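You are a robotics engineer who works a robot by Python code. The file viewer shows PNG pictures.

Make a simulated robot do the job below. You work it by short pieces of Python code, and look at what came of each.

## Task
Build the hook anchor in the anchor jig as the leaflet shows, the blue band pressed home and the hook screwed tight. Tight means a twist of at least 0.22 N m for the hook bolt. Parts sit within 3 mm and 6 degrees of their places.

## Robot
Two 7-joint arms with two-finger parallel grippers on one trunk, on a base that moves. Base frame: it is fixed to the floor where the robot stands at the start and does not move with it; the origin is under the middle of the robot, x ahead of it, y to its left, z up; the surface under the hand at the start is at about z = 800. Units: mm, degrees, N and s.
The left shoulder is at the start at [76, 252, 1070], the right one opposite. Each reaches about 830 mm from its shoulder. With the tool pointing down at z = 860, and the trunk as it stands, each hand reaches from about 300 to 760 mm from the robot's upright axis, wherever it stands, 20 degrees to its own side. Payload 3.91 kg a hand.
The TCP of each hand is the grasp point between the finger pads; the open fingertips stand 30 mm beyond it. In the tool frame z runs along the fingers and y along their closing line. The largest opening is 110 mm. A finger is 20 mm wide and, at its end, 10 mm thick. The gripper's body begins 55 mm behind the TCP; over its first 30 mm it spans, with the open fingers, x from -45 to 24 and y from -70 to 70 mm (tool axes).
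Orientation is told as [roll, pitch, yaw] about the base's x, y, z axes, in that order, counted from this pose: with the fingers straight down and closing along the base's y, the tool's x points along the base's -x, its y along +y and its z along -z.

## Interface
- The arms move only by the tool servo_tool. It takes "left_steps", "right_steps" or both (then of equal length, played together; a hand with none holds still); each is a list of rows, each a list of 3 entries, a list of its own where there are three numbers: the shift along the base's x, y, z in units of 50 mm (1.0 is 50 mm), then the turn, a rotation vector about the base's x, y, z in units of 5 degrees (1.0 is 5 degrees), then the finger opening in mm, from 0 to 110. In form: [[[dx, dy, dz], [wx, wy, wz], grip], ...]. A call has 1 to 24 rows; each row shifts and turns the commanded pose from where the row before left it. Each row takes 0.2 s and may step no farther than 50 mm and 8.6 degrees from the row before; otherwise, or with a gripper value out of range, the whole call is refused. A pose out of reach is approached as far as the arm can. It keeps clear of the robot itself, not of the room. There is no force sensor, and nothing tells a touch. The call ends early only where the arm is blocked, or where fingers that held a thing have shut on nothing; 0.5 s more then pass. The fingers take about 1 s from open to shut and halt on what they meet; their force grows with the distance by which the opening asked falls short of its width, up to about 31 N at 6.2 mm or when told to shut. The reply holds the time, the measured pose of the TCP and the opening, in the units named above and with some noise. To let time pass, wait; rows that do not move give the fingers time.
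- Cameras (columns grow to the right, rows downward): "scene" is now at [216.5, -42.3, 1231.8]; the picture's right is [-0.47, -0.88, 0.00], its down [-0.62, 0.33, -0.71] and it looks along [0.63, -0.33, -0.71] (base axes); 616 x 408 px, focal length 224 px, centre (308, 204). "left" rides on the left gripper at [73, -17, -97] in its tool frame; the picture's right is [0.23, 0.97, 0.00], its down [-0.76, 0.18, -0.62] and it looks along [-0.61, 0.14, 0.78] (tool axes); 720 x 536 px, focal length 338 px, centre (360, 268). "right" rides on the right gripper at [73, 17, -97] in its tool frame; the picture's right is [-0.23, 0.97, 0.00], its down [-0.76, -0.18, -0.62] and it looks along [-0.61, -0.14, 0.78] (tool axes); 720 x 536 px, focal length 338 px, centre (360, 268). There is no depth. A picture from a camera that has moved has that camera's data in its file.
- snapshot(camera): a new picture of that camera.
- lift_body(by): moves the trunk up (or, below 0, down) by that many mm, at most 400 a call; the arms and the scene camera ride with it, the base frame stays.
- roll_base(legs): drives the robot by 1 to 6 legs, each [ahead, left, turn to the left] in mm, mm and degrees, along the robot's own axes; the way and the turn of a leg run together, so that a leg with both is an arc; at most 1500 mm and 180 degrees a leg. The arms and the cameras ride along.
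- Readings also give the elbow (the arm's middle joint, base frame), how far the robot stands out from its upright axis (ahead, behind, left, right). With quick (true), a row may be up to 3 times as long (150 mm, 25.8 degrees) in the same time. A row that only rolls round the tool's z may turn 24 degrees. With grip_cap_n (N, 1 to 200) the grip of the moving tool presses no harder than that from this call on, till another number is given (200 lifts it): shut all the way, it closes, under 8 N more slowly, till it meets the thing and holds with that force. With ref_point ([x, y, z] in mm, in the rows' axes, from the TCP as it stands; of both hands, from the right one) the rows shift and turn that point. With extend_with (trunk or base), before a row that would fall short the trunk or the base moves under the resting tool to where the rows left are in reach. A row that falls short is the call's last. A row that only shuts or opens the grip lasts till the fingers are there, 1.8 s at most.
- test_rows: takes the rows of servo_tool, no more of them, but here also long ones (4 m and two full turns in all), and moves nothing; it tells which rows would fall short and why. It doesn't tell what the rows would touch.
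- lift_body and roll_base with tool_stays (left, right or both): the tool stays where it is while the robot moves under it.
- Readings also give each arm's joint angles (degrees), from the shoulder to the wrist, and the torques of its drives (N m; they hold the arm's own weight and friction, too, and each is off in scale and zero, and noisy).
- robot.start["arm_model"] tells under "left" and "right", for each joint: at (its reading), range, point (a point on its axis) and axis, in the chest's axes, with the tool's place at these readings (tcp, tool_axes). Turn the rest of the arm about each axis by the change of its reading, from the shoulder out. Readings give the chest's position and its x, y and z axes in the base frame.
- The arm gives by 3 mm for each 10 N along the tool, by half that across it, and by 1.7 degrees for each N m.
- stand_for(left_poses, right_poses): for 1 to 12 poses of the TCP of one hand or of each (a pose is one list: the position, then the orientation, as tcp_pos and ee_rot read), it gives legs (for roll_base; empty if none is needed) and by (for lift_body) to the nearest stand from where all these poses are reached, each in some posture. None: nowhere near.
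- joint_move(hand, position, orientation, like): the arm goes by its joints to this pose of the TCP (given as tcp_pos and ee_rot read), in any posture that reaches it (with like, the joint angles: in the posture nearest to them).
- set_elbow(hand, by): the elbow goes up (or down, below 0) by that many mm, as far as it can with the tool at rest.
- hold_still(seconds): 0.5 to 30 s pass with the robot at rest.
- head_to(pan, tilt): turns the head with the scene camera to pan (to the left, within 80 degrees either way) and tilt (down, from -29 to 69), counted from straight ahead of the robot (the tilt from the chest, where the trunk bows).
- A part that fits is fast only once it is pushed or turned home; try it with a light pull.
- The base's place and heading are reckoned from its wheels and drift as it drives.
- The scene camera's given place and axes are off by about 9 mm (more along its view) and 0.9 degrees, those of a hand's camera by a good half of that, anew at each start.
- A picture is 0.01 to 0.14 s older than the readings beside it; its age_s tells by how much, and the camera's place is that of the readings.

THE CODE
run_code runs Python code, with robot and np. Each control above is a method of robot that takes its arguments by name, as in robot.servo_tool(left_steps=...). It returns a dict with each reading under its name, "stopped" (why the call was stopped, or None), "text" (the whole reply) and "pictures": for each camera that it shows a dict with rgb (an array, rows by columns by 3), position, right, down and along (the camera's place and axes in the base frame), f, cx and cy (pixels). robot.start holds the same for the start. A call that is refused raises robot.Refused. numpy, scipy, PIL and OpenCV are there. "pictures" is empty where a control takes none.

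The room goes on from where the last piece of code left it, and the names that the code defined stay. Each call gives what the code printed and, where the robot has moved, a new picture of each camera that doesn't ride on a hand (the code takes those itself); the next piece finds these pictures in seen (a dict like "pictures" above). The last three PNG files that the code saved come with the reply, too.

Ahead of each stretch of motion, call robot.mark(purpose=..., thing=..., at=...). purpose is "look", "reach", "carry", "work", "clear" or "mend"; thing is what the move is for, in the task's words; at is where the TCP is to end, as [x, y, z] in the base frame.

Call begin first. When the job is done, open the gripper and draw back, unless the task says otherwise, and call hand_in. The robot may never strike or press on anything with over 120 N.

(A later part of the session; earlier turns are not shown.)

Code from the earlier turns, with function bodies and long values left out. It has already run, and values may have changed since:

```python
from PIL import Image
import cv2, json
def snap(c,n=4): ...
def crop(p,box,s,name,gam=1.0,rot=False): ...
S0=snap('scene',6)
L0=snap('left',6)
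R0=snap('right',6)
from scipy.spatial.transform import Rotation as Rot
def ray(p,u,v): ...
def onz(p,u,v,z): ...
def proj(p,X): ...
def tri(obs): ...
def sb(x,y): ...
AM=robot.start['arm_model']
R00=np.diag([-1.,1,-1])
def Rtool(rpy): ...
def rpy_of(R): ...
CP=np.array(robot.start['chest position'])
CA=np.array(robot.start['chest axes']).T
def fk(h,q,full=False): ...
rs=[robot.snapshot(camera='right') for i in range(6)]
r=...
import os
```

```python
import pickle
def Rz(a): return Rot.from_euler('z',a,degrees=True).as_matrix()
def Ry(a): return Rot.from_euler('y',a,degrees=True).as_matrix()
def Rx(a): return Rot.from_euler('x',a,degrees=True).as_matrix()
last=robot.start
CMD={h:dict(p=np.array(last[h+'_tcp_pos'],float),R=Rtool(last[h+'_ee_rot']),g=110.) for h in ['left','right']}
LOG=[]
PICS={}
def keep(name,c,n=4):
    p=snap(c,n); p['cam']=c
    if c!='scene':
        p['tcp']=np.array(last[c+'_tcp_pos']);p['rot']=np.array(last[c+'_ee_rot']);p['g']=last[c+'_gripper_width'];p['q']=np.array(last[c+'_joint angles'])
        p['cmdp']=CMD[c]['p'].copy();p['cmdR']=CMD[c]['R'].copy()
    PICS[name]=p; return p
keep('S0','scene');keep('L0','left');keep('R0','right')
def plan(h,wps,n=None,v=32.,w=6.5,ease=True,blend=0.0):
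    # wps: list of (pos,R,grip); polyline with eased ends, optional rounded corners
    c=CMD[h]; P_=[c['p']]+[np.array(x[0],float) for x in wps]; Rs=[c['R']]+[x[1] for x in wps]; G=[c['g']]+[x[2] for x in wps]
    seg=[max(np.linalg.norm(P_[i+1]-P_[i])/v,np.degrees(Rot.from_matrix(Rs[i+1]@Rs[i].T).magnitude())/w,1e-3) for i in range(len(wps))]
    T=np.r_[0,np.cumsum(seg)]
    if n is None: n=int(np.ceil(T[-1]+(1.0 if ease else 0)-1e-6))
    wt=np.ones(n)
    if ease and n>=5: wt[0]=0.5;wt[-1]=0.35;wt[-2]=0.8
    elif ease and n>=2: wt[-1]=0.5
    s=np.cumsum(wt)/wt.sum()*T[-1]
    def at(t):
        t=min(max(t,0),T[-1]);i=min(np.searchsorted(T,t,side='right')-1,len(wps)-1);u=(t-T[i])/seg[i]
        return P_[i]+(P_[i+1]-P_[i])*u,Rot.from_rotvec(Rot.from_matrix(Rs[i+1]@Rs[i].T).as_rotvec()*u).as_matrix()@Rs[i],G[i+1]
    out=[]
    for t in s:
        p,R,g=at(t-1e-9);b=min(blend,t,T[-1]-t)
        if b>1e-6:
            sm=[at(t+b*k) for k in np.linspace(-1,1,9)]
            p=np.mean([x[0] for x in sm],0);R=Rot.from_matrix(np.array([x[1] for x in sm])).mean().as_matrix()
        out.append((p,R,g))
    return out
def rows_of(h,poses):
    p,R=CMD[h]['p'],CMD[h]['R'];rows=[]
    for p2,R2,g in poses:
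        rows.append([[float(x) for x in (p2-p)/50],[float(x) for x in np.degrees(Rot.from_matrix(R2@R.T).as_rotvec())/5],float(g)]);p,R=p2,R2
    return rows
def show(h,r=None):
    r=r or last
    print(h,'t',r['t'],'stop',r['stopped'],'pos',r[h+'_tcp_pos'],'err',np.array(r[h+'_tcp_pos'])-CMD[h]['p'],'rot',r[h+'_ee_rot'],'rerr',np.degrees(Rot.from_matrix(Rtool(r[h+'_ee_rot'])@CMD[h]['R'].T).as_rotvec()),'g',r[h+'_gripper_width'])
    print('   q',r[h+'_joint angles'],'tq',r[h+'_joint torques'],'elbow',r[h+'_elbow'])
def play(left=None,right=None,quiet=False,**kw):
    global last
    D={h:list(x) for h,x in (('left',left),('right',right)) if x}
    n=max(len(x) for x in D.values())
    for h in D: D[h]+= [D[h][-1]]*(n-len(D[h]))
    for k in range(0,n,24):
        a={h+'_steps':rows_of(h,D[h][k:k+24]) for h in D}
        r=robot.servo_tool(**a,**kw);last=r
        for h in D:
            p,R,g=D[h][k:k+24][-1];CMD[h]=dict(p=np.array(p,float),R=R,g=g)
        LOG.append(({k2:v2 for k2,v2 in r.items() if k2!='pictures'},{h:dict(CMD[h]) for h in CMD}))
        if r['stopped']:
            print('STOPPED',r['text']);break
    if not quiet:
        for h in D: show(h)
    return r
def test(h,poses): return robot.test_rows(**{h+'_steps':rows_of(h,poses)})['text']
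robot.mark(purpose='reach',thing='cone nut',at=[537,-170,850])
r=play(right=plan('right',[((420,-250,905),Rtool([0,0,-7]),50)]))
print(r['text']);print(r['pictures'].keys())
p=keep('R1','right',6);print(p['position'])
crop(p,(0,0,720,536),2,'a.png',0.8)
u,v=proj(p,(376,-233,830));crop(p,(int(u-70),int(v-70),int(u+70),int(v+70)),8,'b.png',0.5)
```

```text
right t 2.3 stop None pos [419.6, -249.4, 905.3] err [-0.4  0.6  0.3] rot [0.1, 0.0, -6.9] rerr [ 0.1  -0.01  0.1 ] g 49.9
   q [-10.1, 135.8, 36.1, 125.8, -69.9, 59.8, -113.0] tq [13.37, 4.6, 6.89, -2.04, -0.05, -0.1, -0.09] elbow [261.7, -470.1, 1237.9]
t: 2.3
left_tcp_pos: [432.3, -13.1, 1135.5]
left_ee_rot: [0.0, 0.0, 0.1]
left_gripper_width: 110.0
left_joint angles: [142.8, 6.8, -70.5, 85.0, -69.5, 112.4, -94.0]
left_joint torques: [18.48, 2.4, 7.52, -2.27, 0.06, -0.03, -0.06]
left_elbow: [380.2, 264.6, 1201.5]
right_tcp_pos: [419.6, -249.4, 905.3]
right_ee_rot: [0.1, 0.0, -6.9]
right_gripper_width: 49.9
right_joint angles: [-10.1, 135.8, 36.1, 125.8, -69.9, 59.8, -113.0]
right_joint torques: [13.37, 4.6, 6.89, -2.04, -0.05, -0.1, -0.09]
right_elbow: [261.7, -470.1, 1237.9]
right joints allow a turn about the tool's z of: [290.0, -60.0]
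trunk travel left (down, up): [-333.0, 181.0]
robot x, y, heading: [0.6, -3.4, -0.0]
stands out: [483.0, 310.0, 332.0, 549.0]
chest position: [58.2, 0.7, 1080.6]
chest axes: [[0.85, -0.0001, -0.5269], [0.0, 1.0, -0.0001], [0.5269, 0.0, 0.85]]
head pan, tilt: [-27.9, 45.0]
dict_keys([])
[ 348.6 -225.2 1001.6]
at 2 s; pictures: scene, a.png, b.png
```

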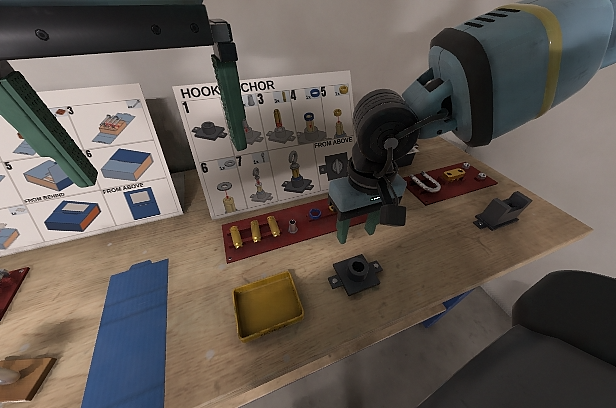

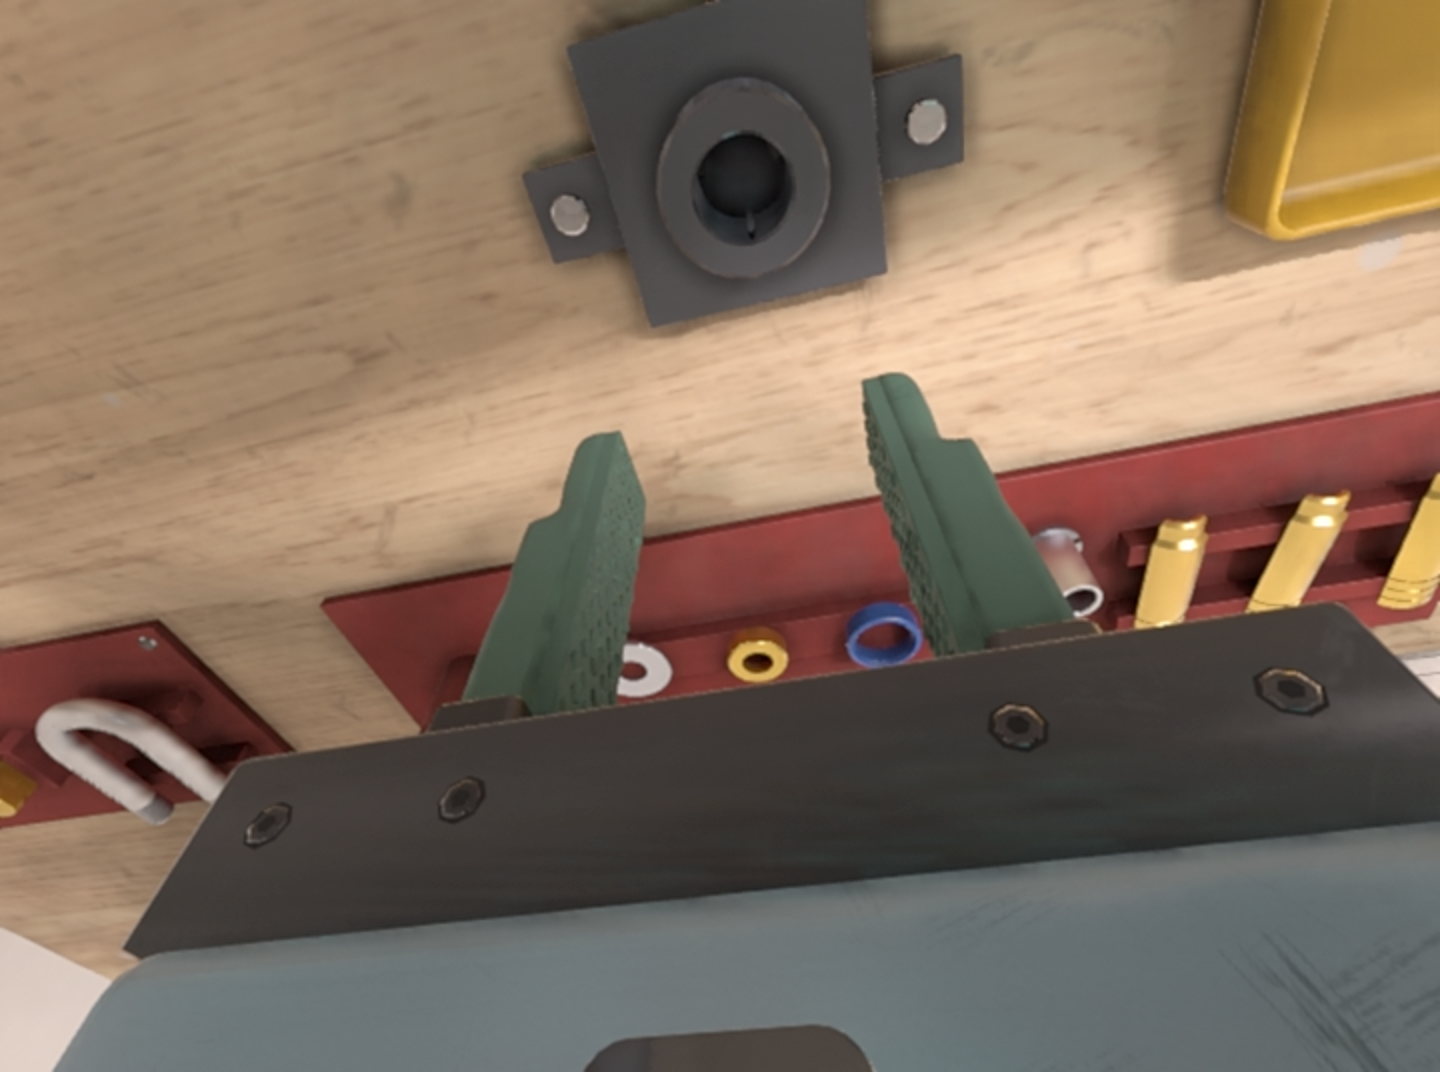

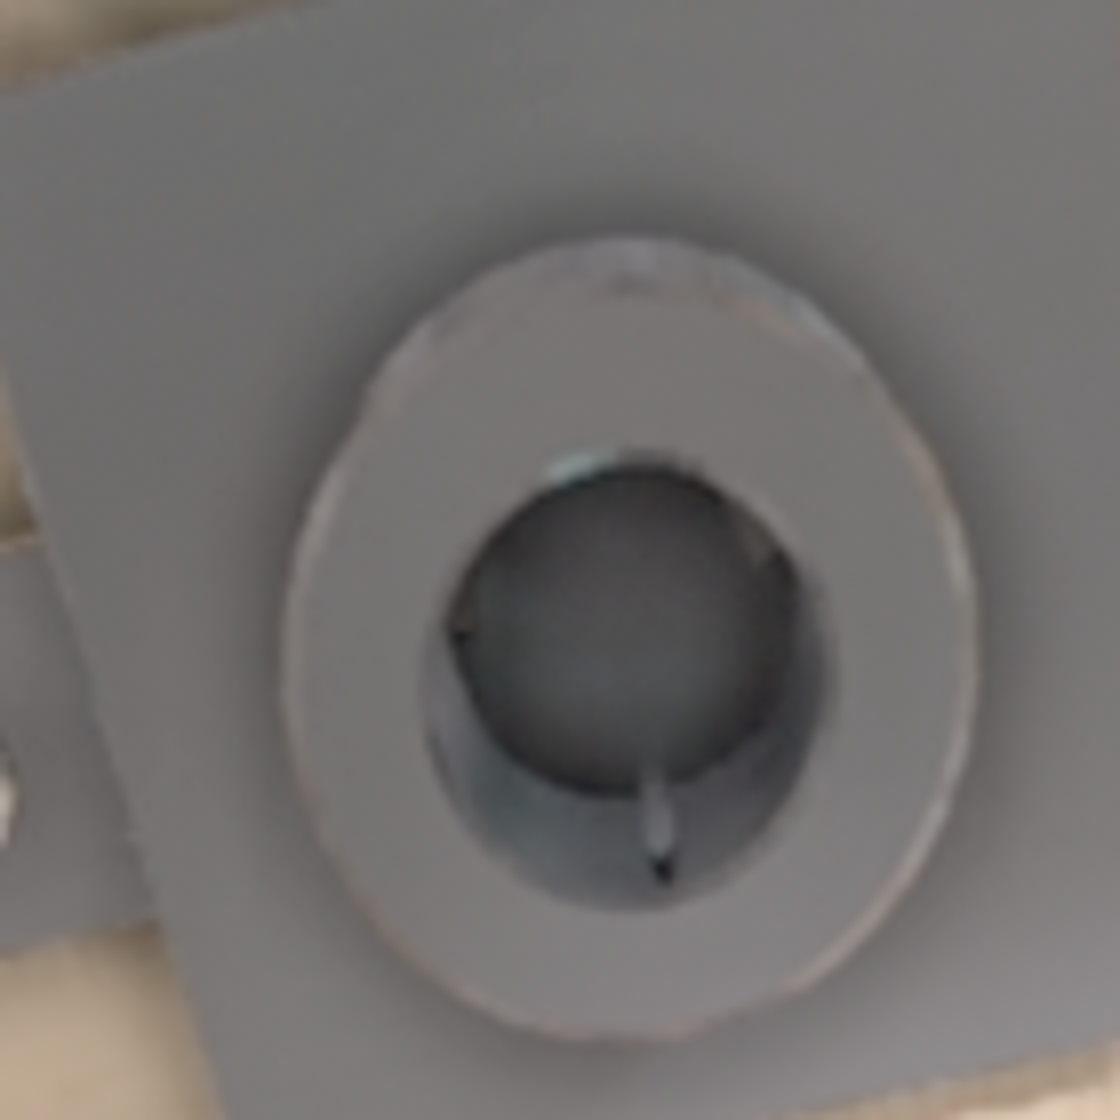

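```python
R1=PICS['R1']
def lb(x,y): return (L0,345-x/10,225-y/10)
c=onz(*lb(1255,820),806);print('cone foot',c)
for q in [(1168,820),(1325,885)]:
    n=onz(*lb(*q),807)-c;print(n,np.degrees(np.arctan2(n[1],n[0])))
print('leaflet bottom',onz(L0,665/2,487/2,802),onz(L0,26/2,303/2,802),onz(S0,425/2,439/2,802),onz(S0,722/2,368/2,802))
for z in (950,1000,1050): print(z,onz(S0,345/2,173/2,z),onz(S0,700/2,141/2,z))
print('tray',[onz(R0,u/2,v/2,825) for u,v in [(1160,85),(1403,62),(1325,248),(1122,270)]])
for a,b in [((260,570),(340,150)),((565,660),(695,245)),((925,780),(990,335))]:
    A=onz(*lb(*a),822);B=onz(*lb(*b),822);print(A,B,np.linalg.norm(A-B),np.degrees(np.arctan2(*(B-A)[[1,0]])))
def ortho(p,c,z,half,s):
    # top view, up = +x, left = +y
    if np.isscalar(half): half=(half,half)
    H=int(2*half[0]*s);W=int(2*half[1]*s)
    jj,ii=np.meshgrid(np.arange(W),np.arange(H))
    X=np.stack([c[0]+half[0]-(ii+.5)/s,c[1]+half[1]-(jj+.5)/s,np.full(ii.shape,float(z))],-1)
    uv=(proj(p,X)-0.5).astype(np.float32)
    uv[((X-p['position'])@p['along'])<1]=-100
    return cv2.remap(p['rgb'],uv[...,0],uv[...,1],cv2.INTER_CUBIC)
Image.fromarray(np.vstack([ortho(PICS[k],(450,-220),802,(150,250),2) for k in ['R0','R1']])).save('a.png')
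crop(R1,(500,225,720,325),7,'b.png',1.2,True)
```

```text
cone foot [ 536.03 -169.18  806.  ]
[-2.88 10.85  1.  ] 104.8735714079977
[-6.6  -7.85  1.  ] -130.0364353598734
leaflet bottom [655.75  -4.94 802.  ] [ 608.97 -427.7   802.  ] [661.11  -3.01 802.  ] [ 597.8  -422.63  802.  ]
950 [1254.86  -16.35  950.  ] [1116.94 -728.06  950.  ]
1000 [1070.63  -20.95 1000.  ] [ 957.17 -606.38 1000.  ]
1050 [ 886.39  -25.56 1050.  ] [ 797.41 -484.71 1050.  ]
tray [array([ 353.88, -108.01,  825.  ]), array([370.51,   2.65, 825.  ]), array([454.81,  -6.75, 825.  ]), array([ 441.69, -114.28,  825.  ])]
[532.89 -43.08 822.  ] [594.17 -44.56 822.  ] 61.30025409838288 -1.3877814634586259
[530.09 -81.5  822.  ] [590.8  -92.83 822.  ] 61.75619019132711 -10.569847092688171
[ 525.21 -125.29  822.  ] [ 586.47 -131.59  822.  ] 61.58876228754702 -5.873142188463161
at 2 s; pictures: a.png, b.png
```

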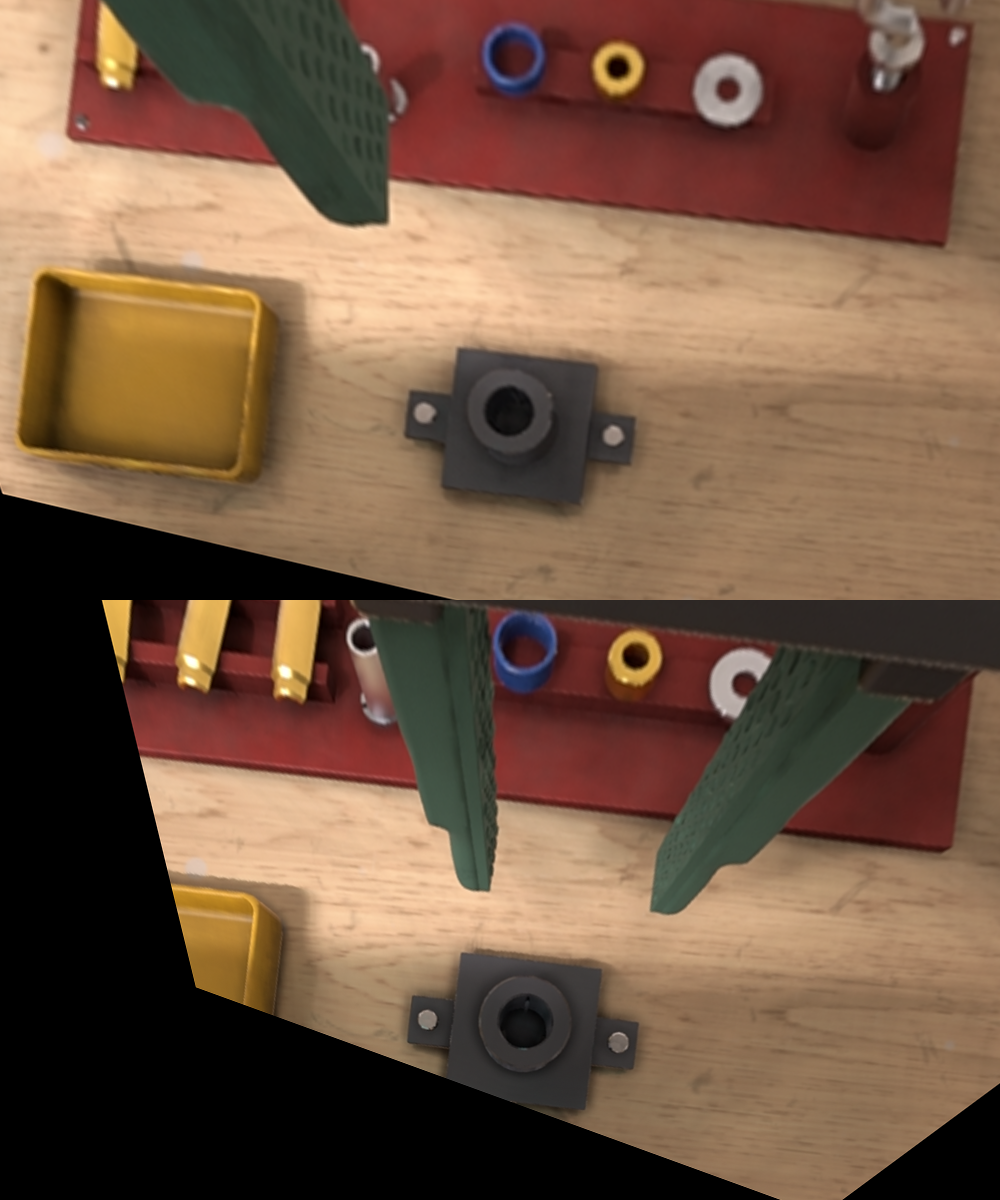

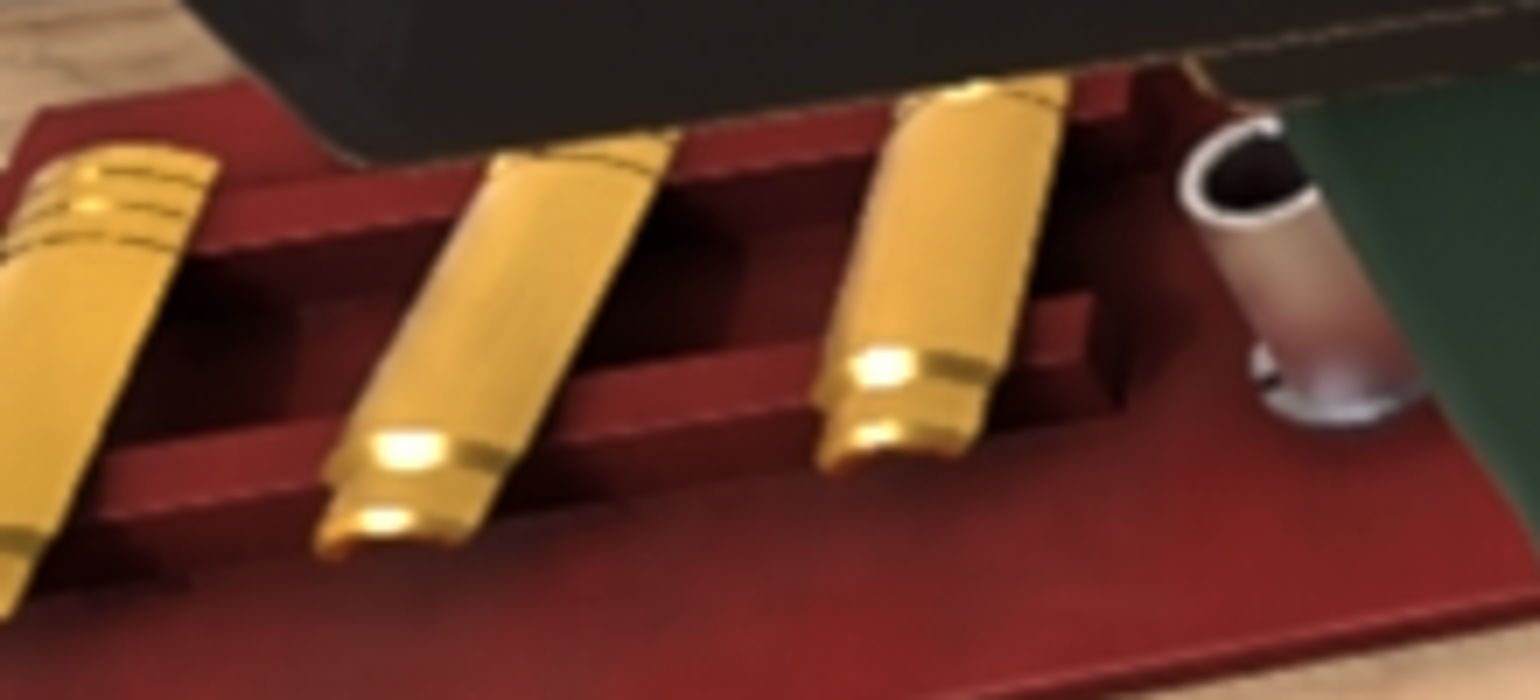

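```python
r=play(right=plan('right',[((490,-200,900),Rtool([0,0,-62]),40)],w=7.5))
p=keep('R2','right',6);crop(p,(0,0,720,536),2,'a.png',0.8)
r=play(right=plan('right',[((536,-170,890),Rtool([0,0,-119]),40)],w=7.5))
p=keep('R3','right',6);crop(p,(0,0,720,536),2,'b.png',0.8)
for k in ['R0','R1','R2','R3']:
    p=PICS[k];R=p['cmdR'];print(R.T@(p['position']-p['cmdp']),R.T@(p['position']-p['tcp']),R.T@p['along']*100,R.T@p['right']*100)
```

```text
right t 4.6 stop None pos [491.0, -198.4, 899.3] err [ 1.   1.6 -0.7] rot [-0.1, -0.1, -62.0] rerr [-0.14  0.04 -0.  ] g 40.1
   q [-29.4, 141.2, 56.6, 109.5, -72.8, 70.0, -57.0] tq [16.77, 1.5, 7.9, -1.53, -0.15, -0.24, -0.12] elbow [328.1, -439.9, 1185.9]
right t 6.9 stop None pos [536.7, -169.4, 890.4] err [0.7 0.6 0.4] rot [-0.1, -0.3, -119.2] rerr [-0.21  0.23 -0.2 ] g 40.1
   q [-39.2, 147.1, 65.6, 97.1, -75.4, 75.1, -2.0] tq [18.54, 1.49, 8.08, -1.7, -0.01, -0.29, 0.05] elbow [356.2, -412.0, 1154.1]
[ 72.8  16.8 -97.8] [ 72.8  16.8 -97.8] [-60.84 -14.21  78.09] [-22.85  97.36  -0.08]
[ 73.89  15.91 -96.6 ] [ 73.42  15.37 -96.3 ] [-60.77 -13.78  78.21] [-22.47  97.44  -0.29]
[ 71.73  16.96 -97.1 ] [ 70.79  15.33 -97.8 ] [-60.62 -14.34  78.23] [-22.87  97.35   0.12]
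[ 73.45  17.83 -98.  ] [ 72.59  17.5  -97.6 ] [-60.92 -14.65  77.94] [-23.1   97.29   0.23]
at 7 s; pictures: scene, a.png, b.png
```

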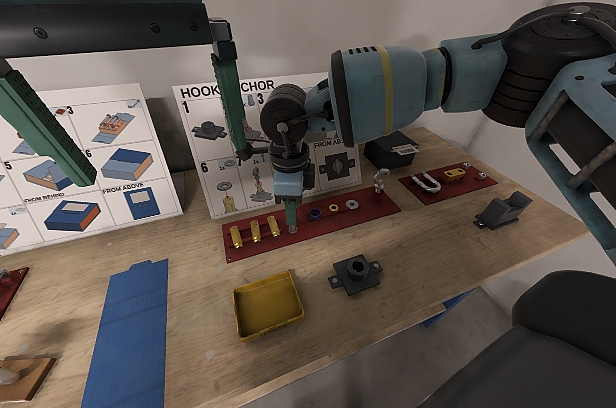

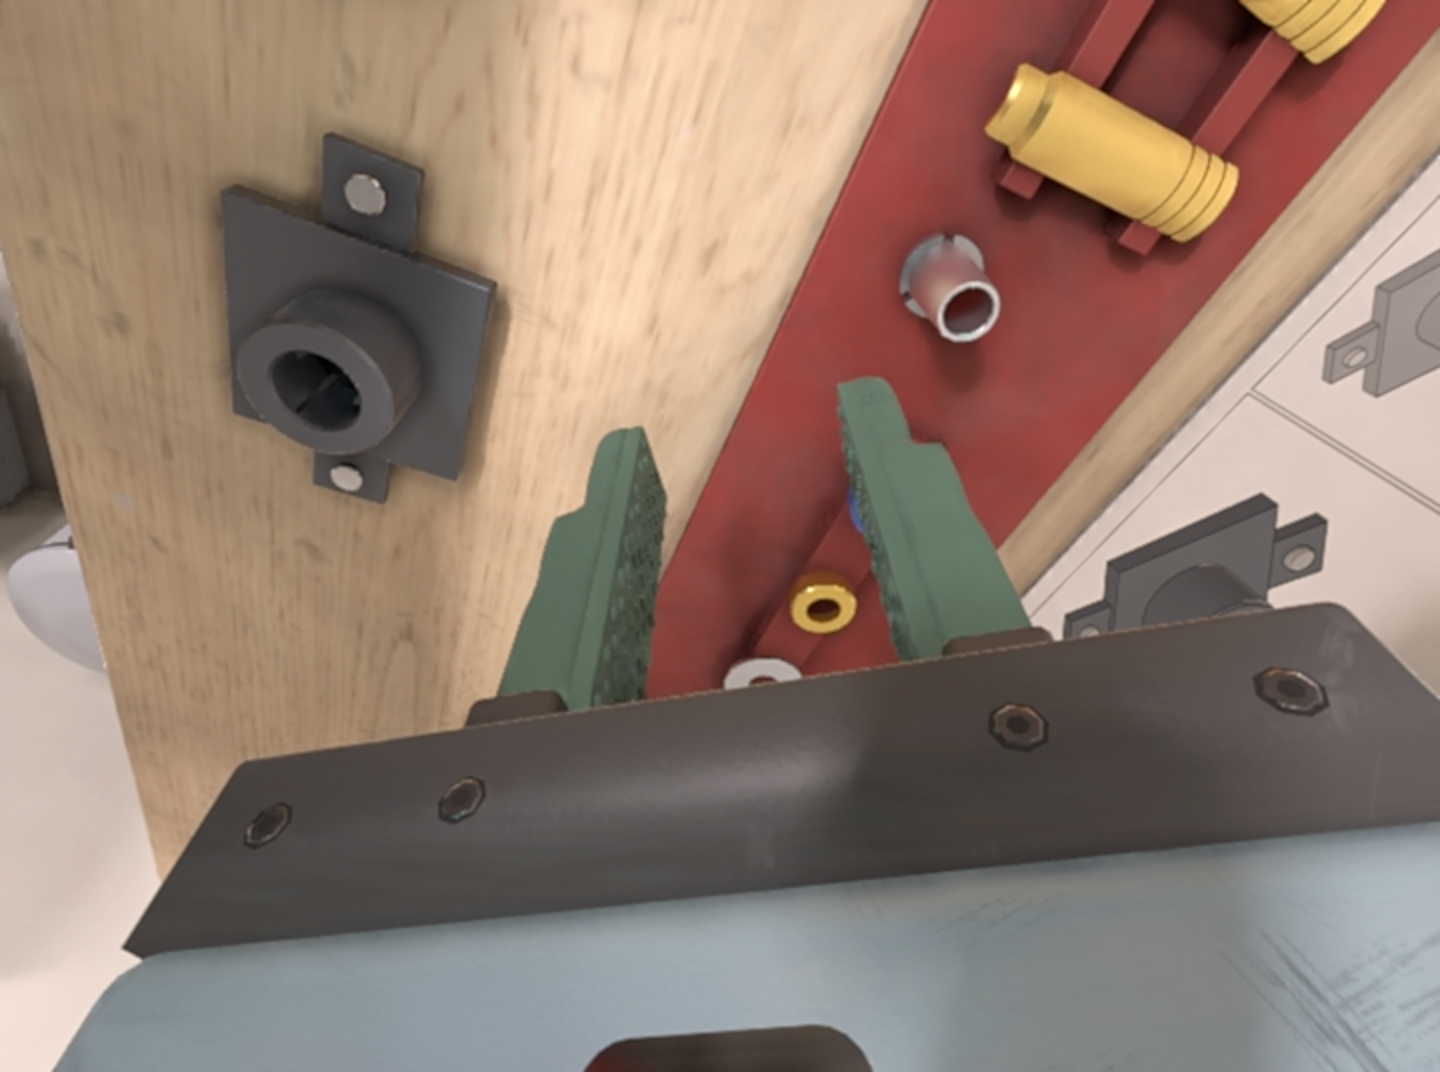

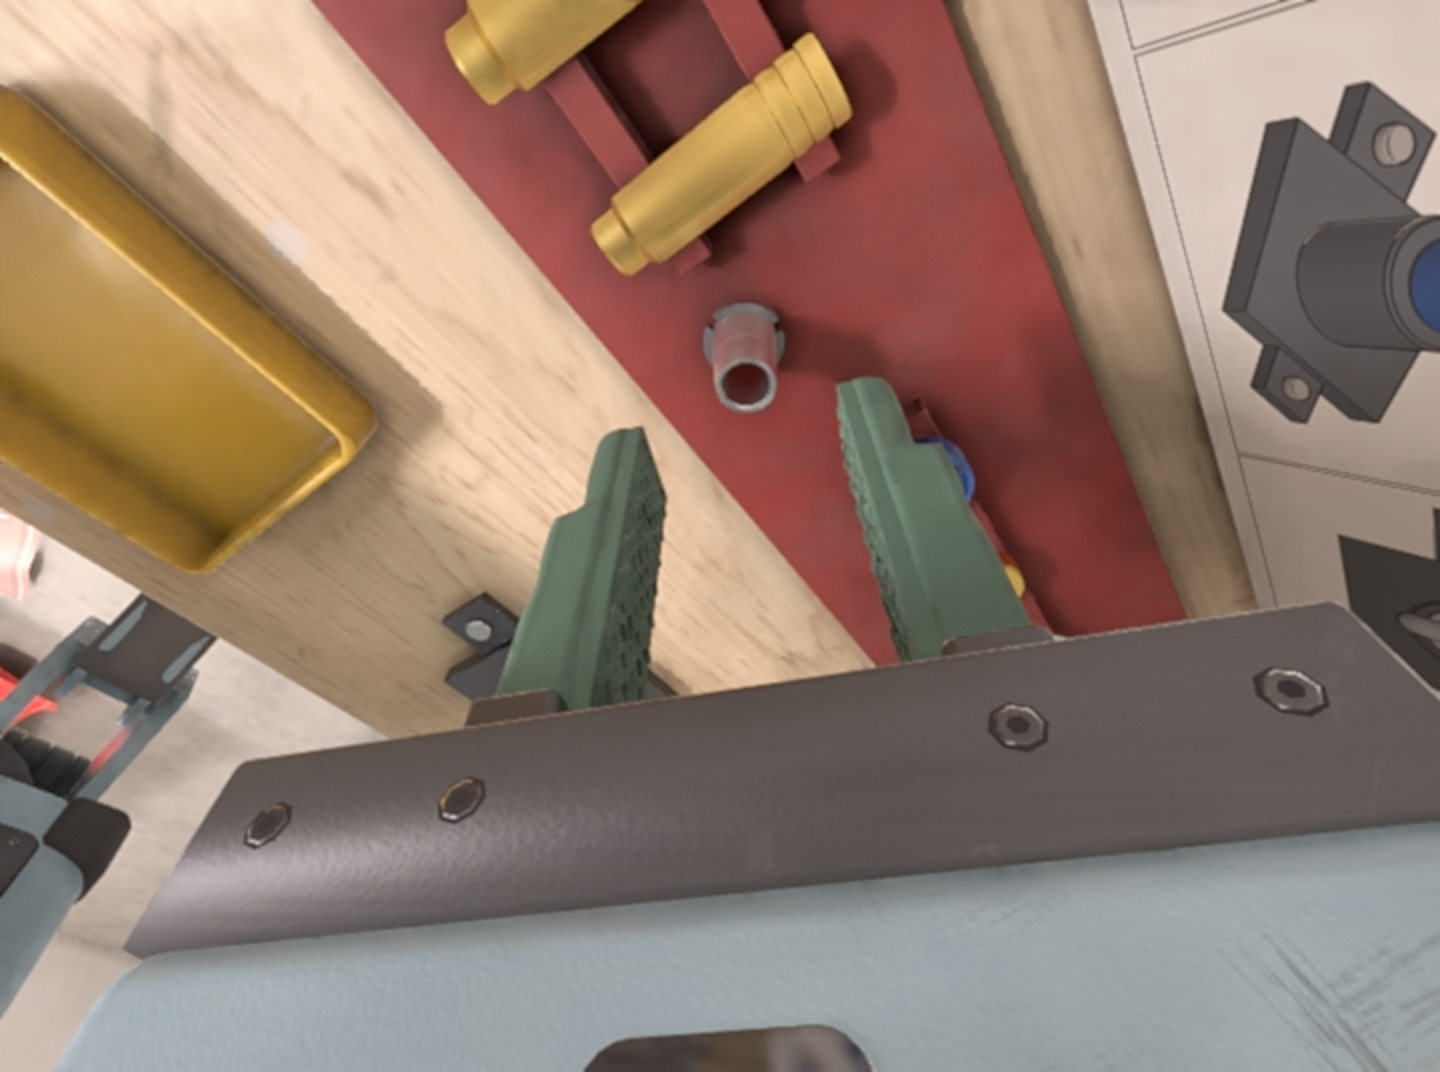

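```python
from scipy.optimize import least_squares
from scipy import ndimage as ndi
def woodmask(p):
    a=cv2.GaussianBlur(p['rgb'],(0,0),1.0);hsv=cv2.cvtColor(a,cv2.COLOR_RGB2HSV).astype(int)
    m=(hsv[...,0]>=9)&(hsv[...,0]<=20)&(hsv[...,1]>45)&(hsv[...,1]<135)&(hsv[...,2]>70)
    H,W=m.shape;vv,uu=np.mgrid[:H,:W]
    if p['cam']=='right': m&=~((vv>(378-(uu-122)*0.143))&(uu>60))
    if p['cam']=='left': m&=~((vv>(292+(uu-70)*0.143)))
    m=cv2.morphologyEx(m.astype(np.uint8),cv2.MORPH_OPEN,np.ones((7,7)))
    return m
def hp(im):
    g=np.log(im.astype(np.float32)[...,1:].mean(2)+5)
    return cv2.GaussianBlur(g,(0,0),1.3)-cv2.GaussianBlur(g,(0,0),6)
def tracks(ps,z,c=(470,-220),half=(190,300),s=2,W=22,S=14,step=22,th=0.7):
    O={k:hp(ortho(p,c,z,half,s)) for k,p in ps.items()}
    M={k:cv2.erode((ortho(dict(p,rgb=woodmask(p)*255),c,z,half,s)>200).astype(np.uint8),np.ones((2*W+13,2*W+13))) for k,p in ps.items()}
    H,Wd=next(iter(O.values())).shape;T=[]
    toX=lambda i,j:np.array([c[0]+half[0]-(i+.5)/s,c[1]+half[1]-(j+.5)/s,z])
    for i in range(W+S,H-W-S-1,step):
        for j in range(W+S,Wd-W-S-1,step):
            ks=[k for k in ps if M[k][i,j]]
            if len(ks)<2: continue
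            X=toX(i,j);ks.sort(key=lambda k:np.linalg.norm(ps[k]['position']-X));k0=ks[0]
            t=O[k0][i-W:i+W+1,j-W:j+W+1];ob={k0:proj(ps[k0],X)}
            gy,gx=np.gradient(t);ev=np.linalg.eigvalsh(np.array([[np.mean(gx*gx),np.mean(gx*gy)],[np.mean(gx*gy),np.mean(gy*gy)]]))
            if ev[0]/ev[1]<0.07: continue
            for k in ks[1:]:
                m=cv2.matchTemplate(O[k][i-W-S:i+W+S+1,j-W-S:j+W+S+1],t,cv2.TM_CCOEFF_NORMED)
                a,b=np.unravel_index(m.argmax(),m.shape)
                if m[a,b]<th or min(a,b)==0 or max(a,b)==2*S: continue
                g=np.array([m[a+1,b]-m[a-1,b],m[a,b+1]-m[a,b-1]])/2
                hx=(m[a+1,b+1]-m[a+1,b-1]-m[a-1,b+1]+m[a-1,b-1])/4
                Hs=np.array([[m[a+1,b]+m[a-1,b]-2*m[a,b],hx],[hx,m[a,b+1]+m[a,b-1]-2*m[a,b]]]);d=-np.linalg.solve(Hs,g)
                if np.abs(d).max()>1.2: continue
                ob[k]=proj(ps[k],toX(i+a-S+d[0],j+b-S+d[1]))
            if len(ob)>1: T.append(ob)
    return T
ks=['R0','R1','R2','R3','L0']
T=tracks({k:PICS[k] for k in ks},802,S=22)
from collections import Counter
print(len(T),Counter(tuple(sorted(t)) for t in T))
ims=[]
for k in ks[:4]:
    a=PICS[k]['rgb'].copy();a[woodmask(PICS[k])==0]//=2
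    for t in T:
        if k in t: cv2.circle(a,tuple(int(x) for x in t[k]),2,(0,0,255),-1)
    ims.append(a)
Image.fromarray(np.vstack([np.hstack(ims[:2]),np.hstack(ims[2:])])).save('a.png')
for k in ks[:4]:
    p=PICS[k];f,Rf=fk('right',p['q']);print(k,f-p['cmdp'],p['tcp']-p['cmdp'],rpy_of(Rf))
for l,c in LOG: print(l['chest position'],l['chest axes'],l['left_tcp_pos'],l['robot x, y, heading'])
crop(PICS['R3'],(260,140,480,300),7,'b.png',0.8)
crop(PICS['R1'],(260,140,480,300),7,'c.png',0.7)
```

```text
340 Counter({('R0', 'R1'): 110, ('R0', 'R2'): 69, ('R0', 'R1', 'R2'): 69, ('L0', 'R0', 'R1', 'R3'): 23, ('R0', 'R3'): 22, ('L0', 'R0'): 10, ('R0', 'R1', 'R3'): 7, ('R0', 'R1', 'R2', 'R3'): 5, ('L0', 'R0', 'R3'): 4, ('L0', 'R0', 'R1', 'R2'): 4, ('R1', 'R3'): 3, ('L0', 'R1', 'R3'): 3, ('R1', 'R2'): 3, ('L0', 'R0', 'R1'): 3, ('L0', 'R3'): 2, ('R1', 'R2', 'R3'): 1, ('R2', 'R3'): 1, ('R0', 'R2', 'R3'): 1})
R0 [-0.49  0.37  0.58] [0. 0. 0.] [ 0.02 -0.02 -0.05]
R1 [-0.06  0.54  0.36] [-0.4  0.6  0.3] [ 0.1   0.04 -6.87]
R2 [0.04 0.95 1.2 ] [ 1.   1.6 -0.7] [ -0.05   0.02 -61.92]
R3 [0.13 0.41 1.09] [0.7 0.6 0.4] [  -0.03   -0.26 -119.17]
[58.2, 0.7, 1080.6] [[0.85, -0.0001, -0.5269], [0.0, 1.0, -0.0001], [0.5269, 0.0, 0.85]] [432.3, -13.1, 1135.5] [0.6, -3.4, -0.0]
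[59.3, 1.3, 1080.0] [[0.8496, -0.0001, -0.5274], [0.0, 1.0, -0.0001], [0.5274, 0.0001, 0.8496]] [432.3, -13.0, 1135.7] [0.6, -3.4, -0.0]
[59.3, 1.1, 1080.2] [[0.8497, 0.0, -0.5272], [0.0, 1.0, 0.0], [0.5272, 0.0, 0.8497]] [432.4, -13.0, 1135.7] [0.6, -3.4, -0.0]
at 7 s; pictures: a.png, b.png, c.png
```

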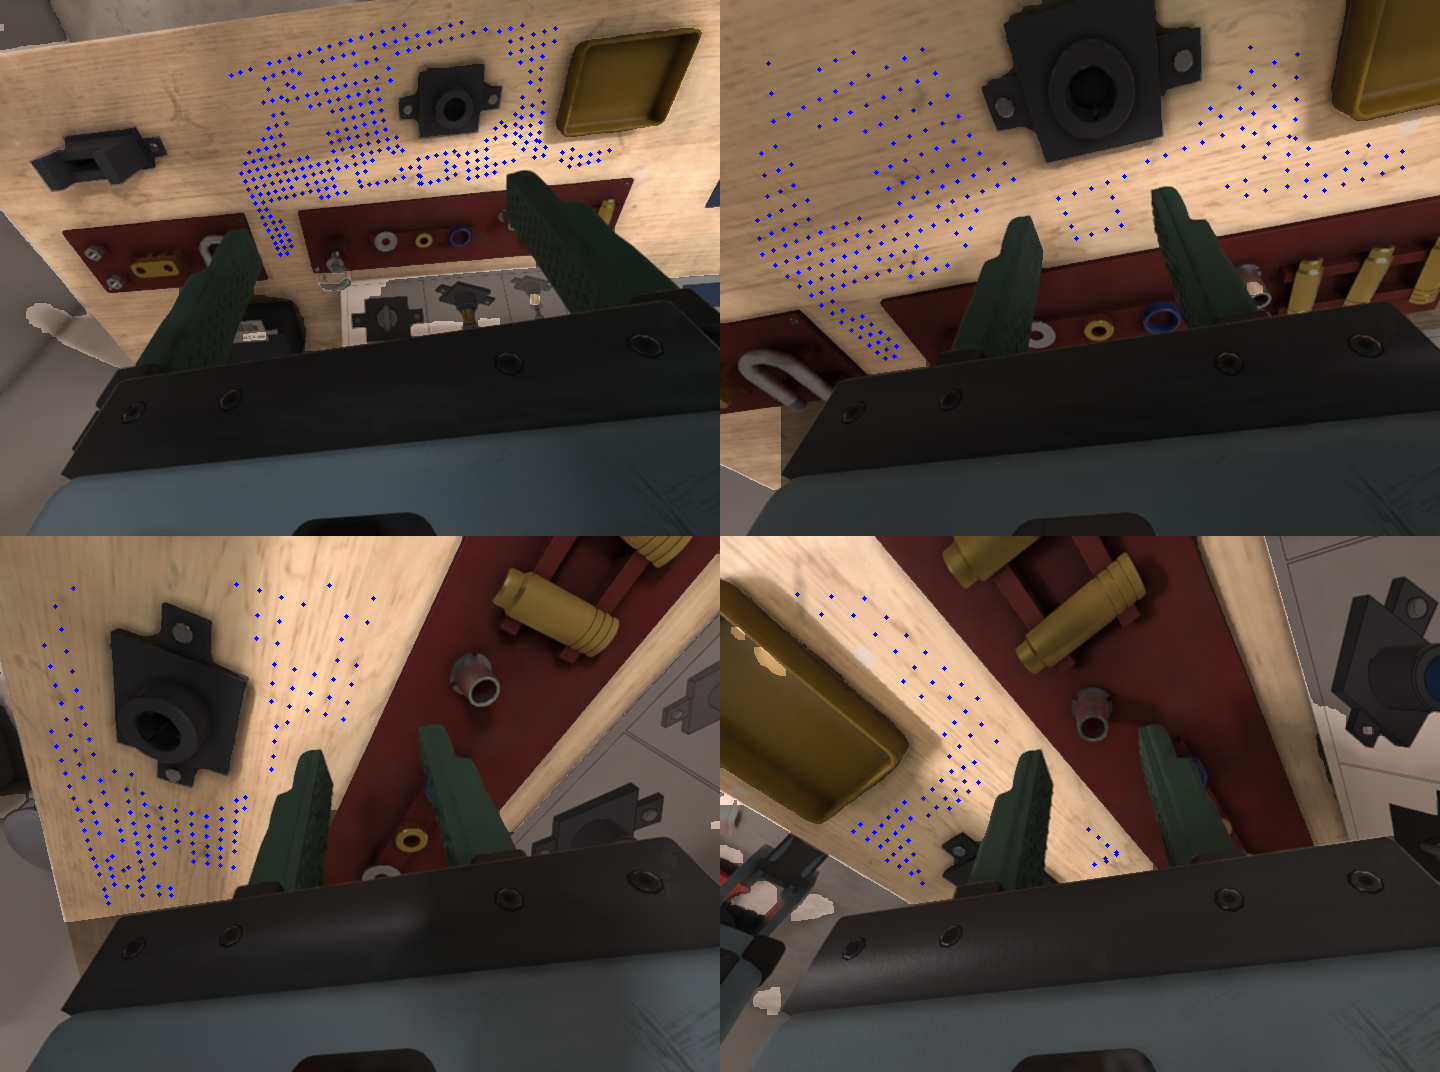

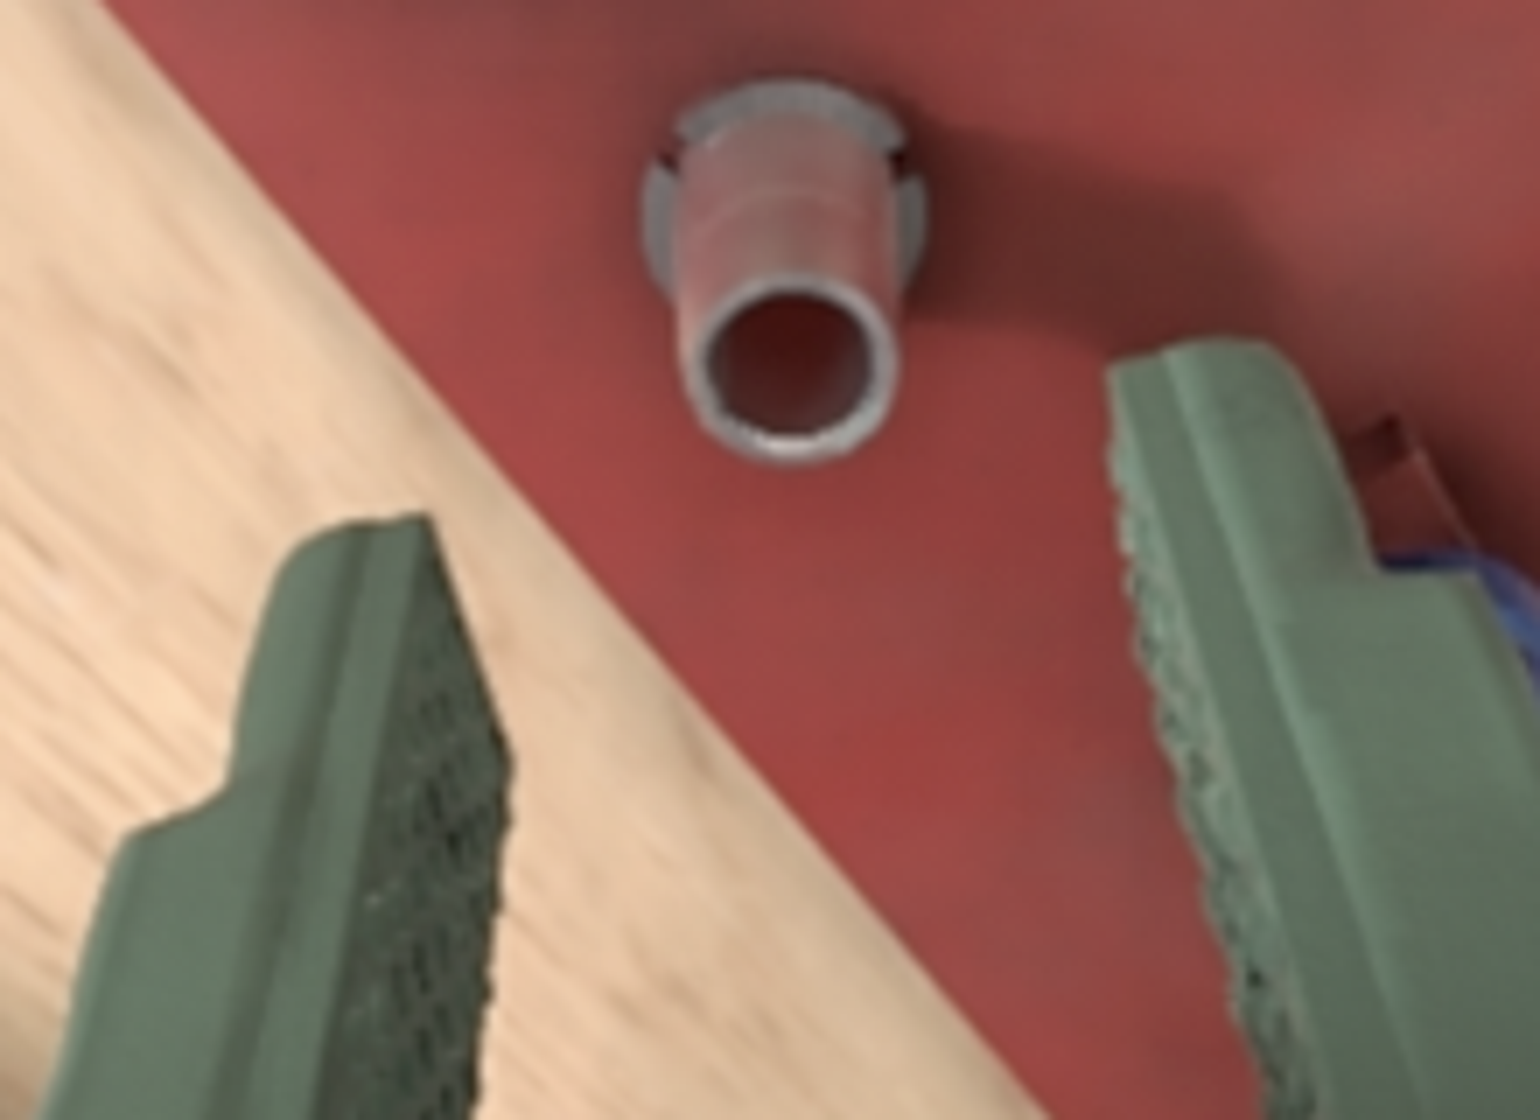

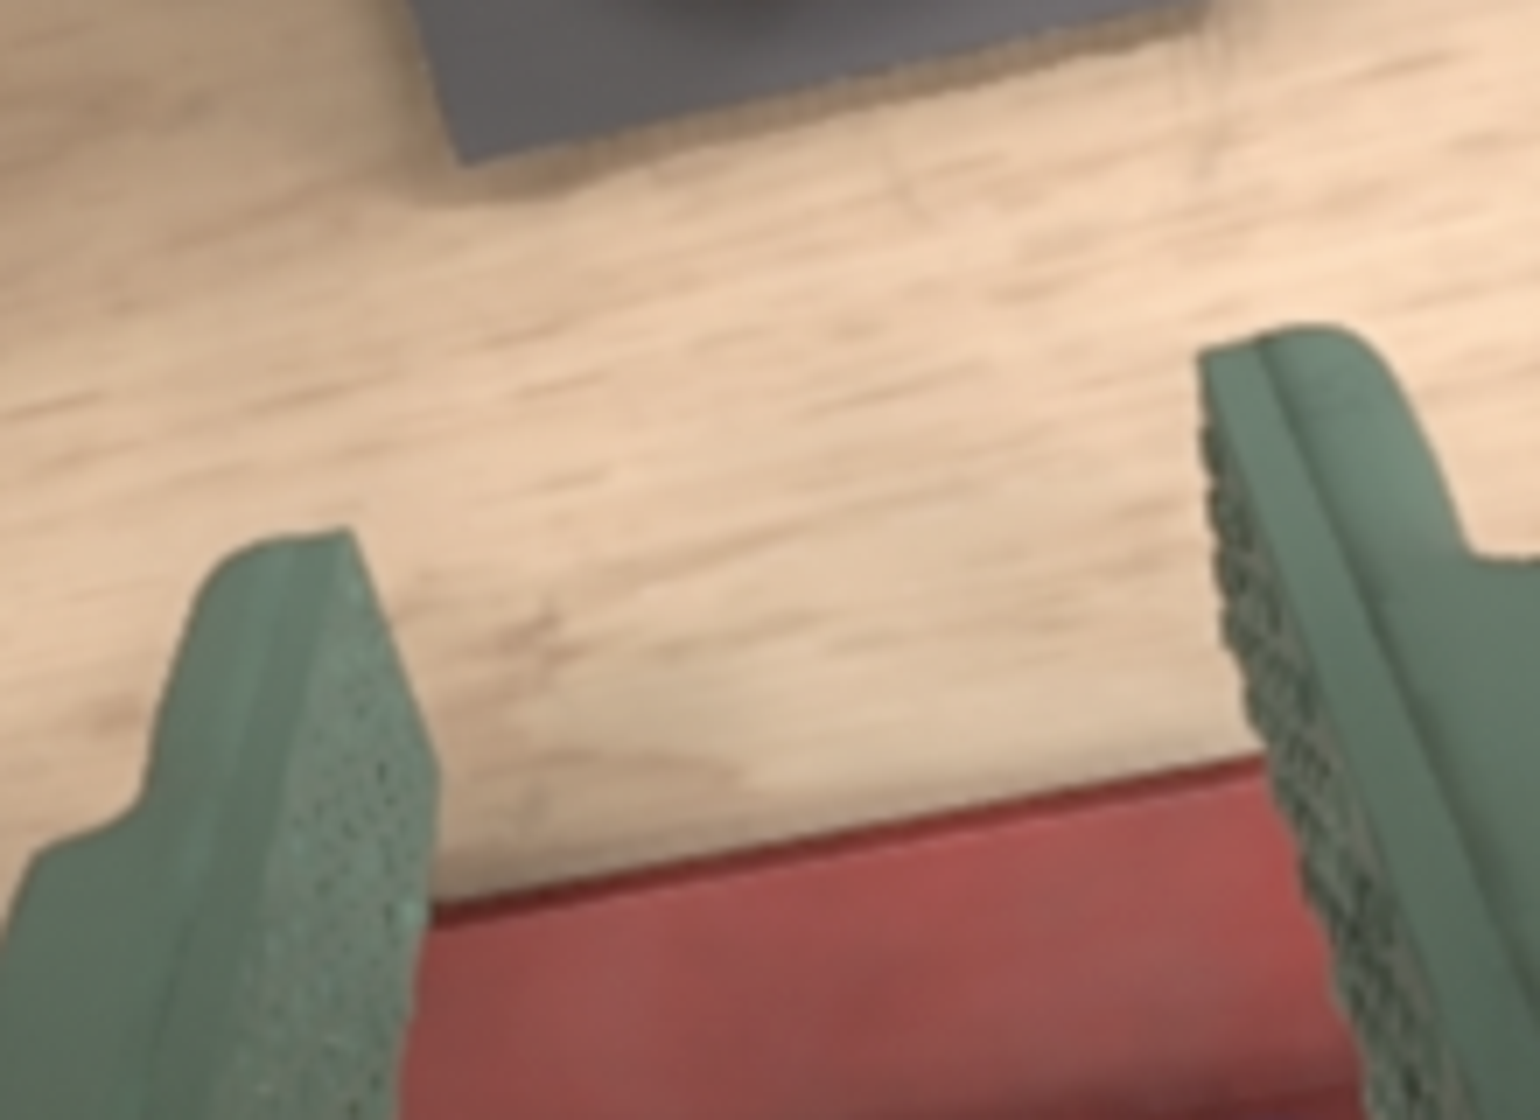

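```python
def tile(items,name,s=7,gam=0.7,cols=2):
    ims=[]
    for p,box in items:
        a=(255*(p['rgb']/255.)**gam).astype(np.uint8)
        im=Image.fromarray(a).crop(box);ims.append(np.array(im.resize((im.width*s,im.height*s),Image.BICUBIC)))
    while len(ims)%cols: ims.append(ims[0]*0)
    Image.fromarray(np.vstack([np.hstack(ims[i:i+cols]) for i in range(0,len(ims),cols)])).save(name)
tile([(PICS['R0'],(200,215,300,295)),(PICS['R0'],(480,155,580,235)),(PICS['L0'],(170,145,270,225)),(PICS['L0'],(460,205,560,285))],'a.png')
```

```text
at 7 s; pictures: a.png
```

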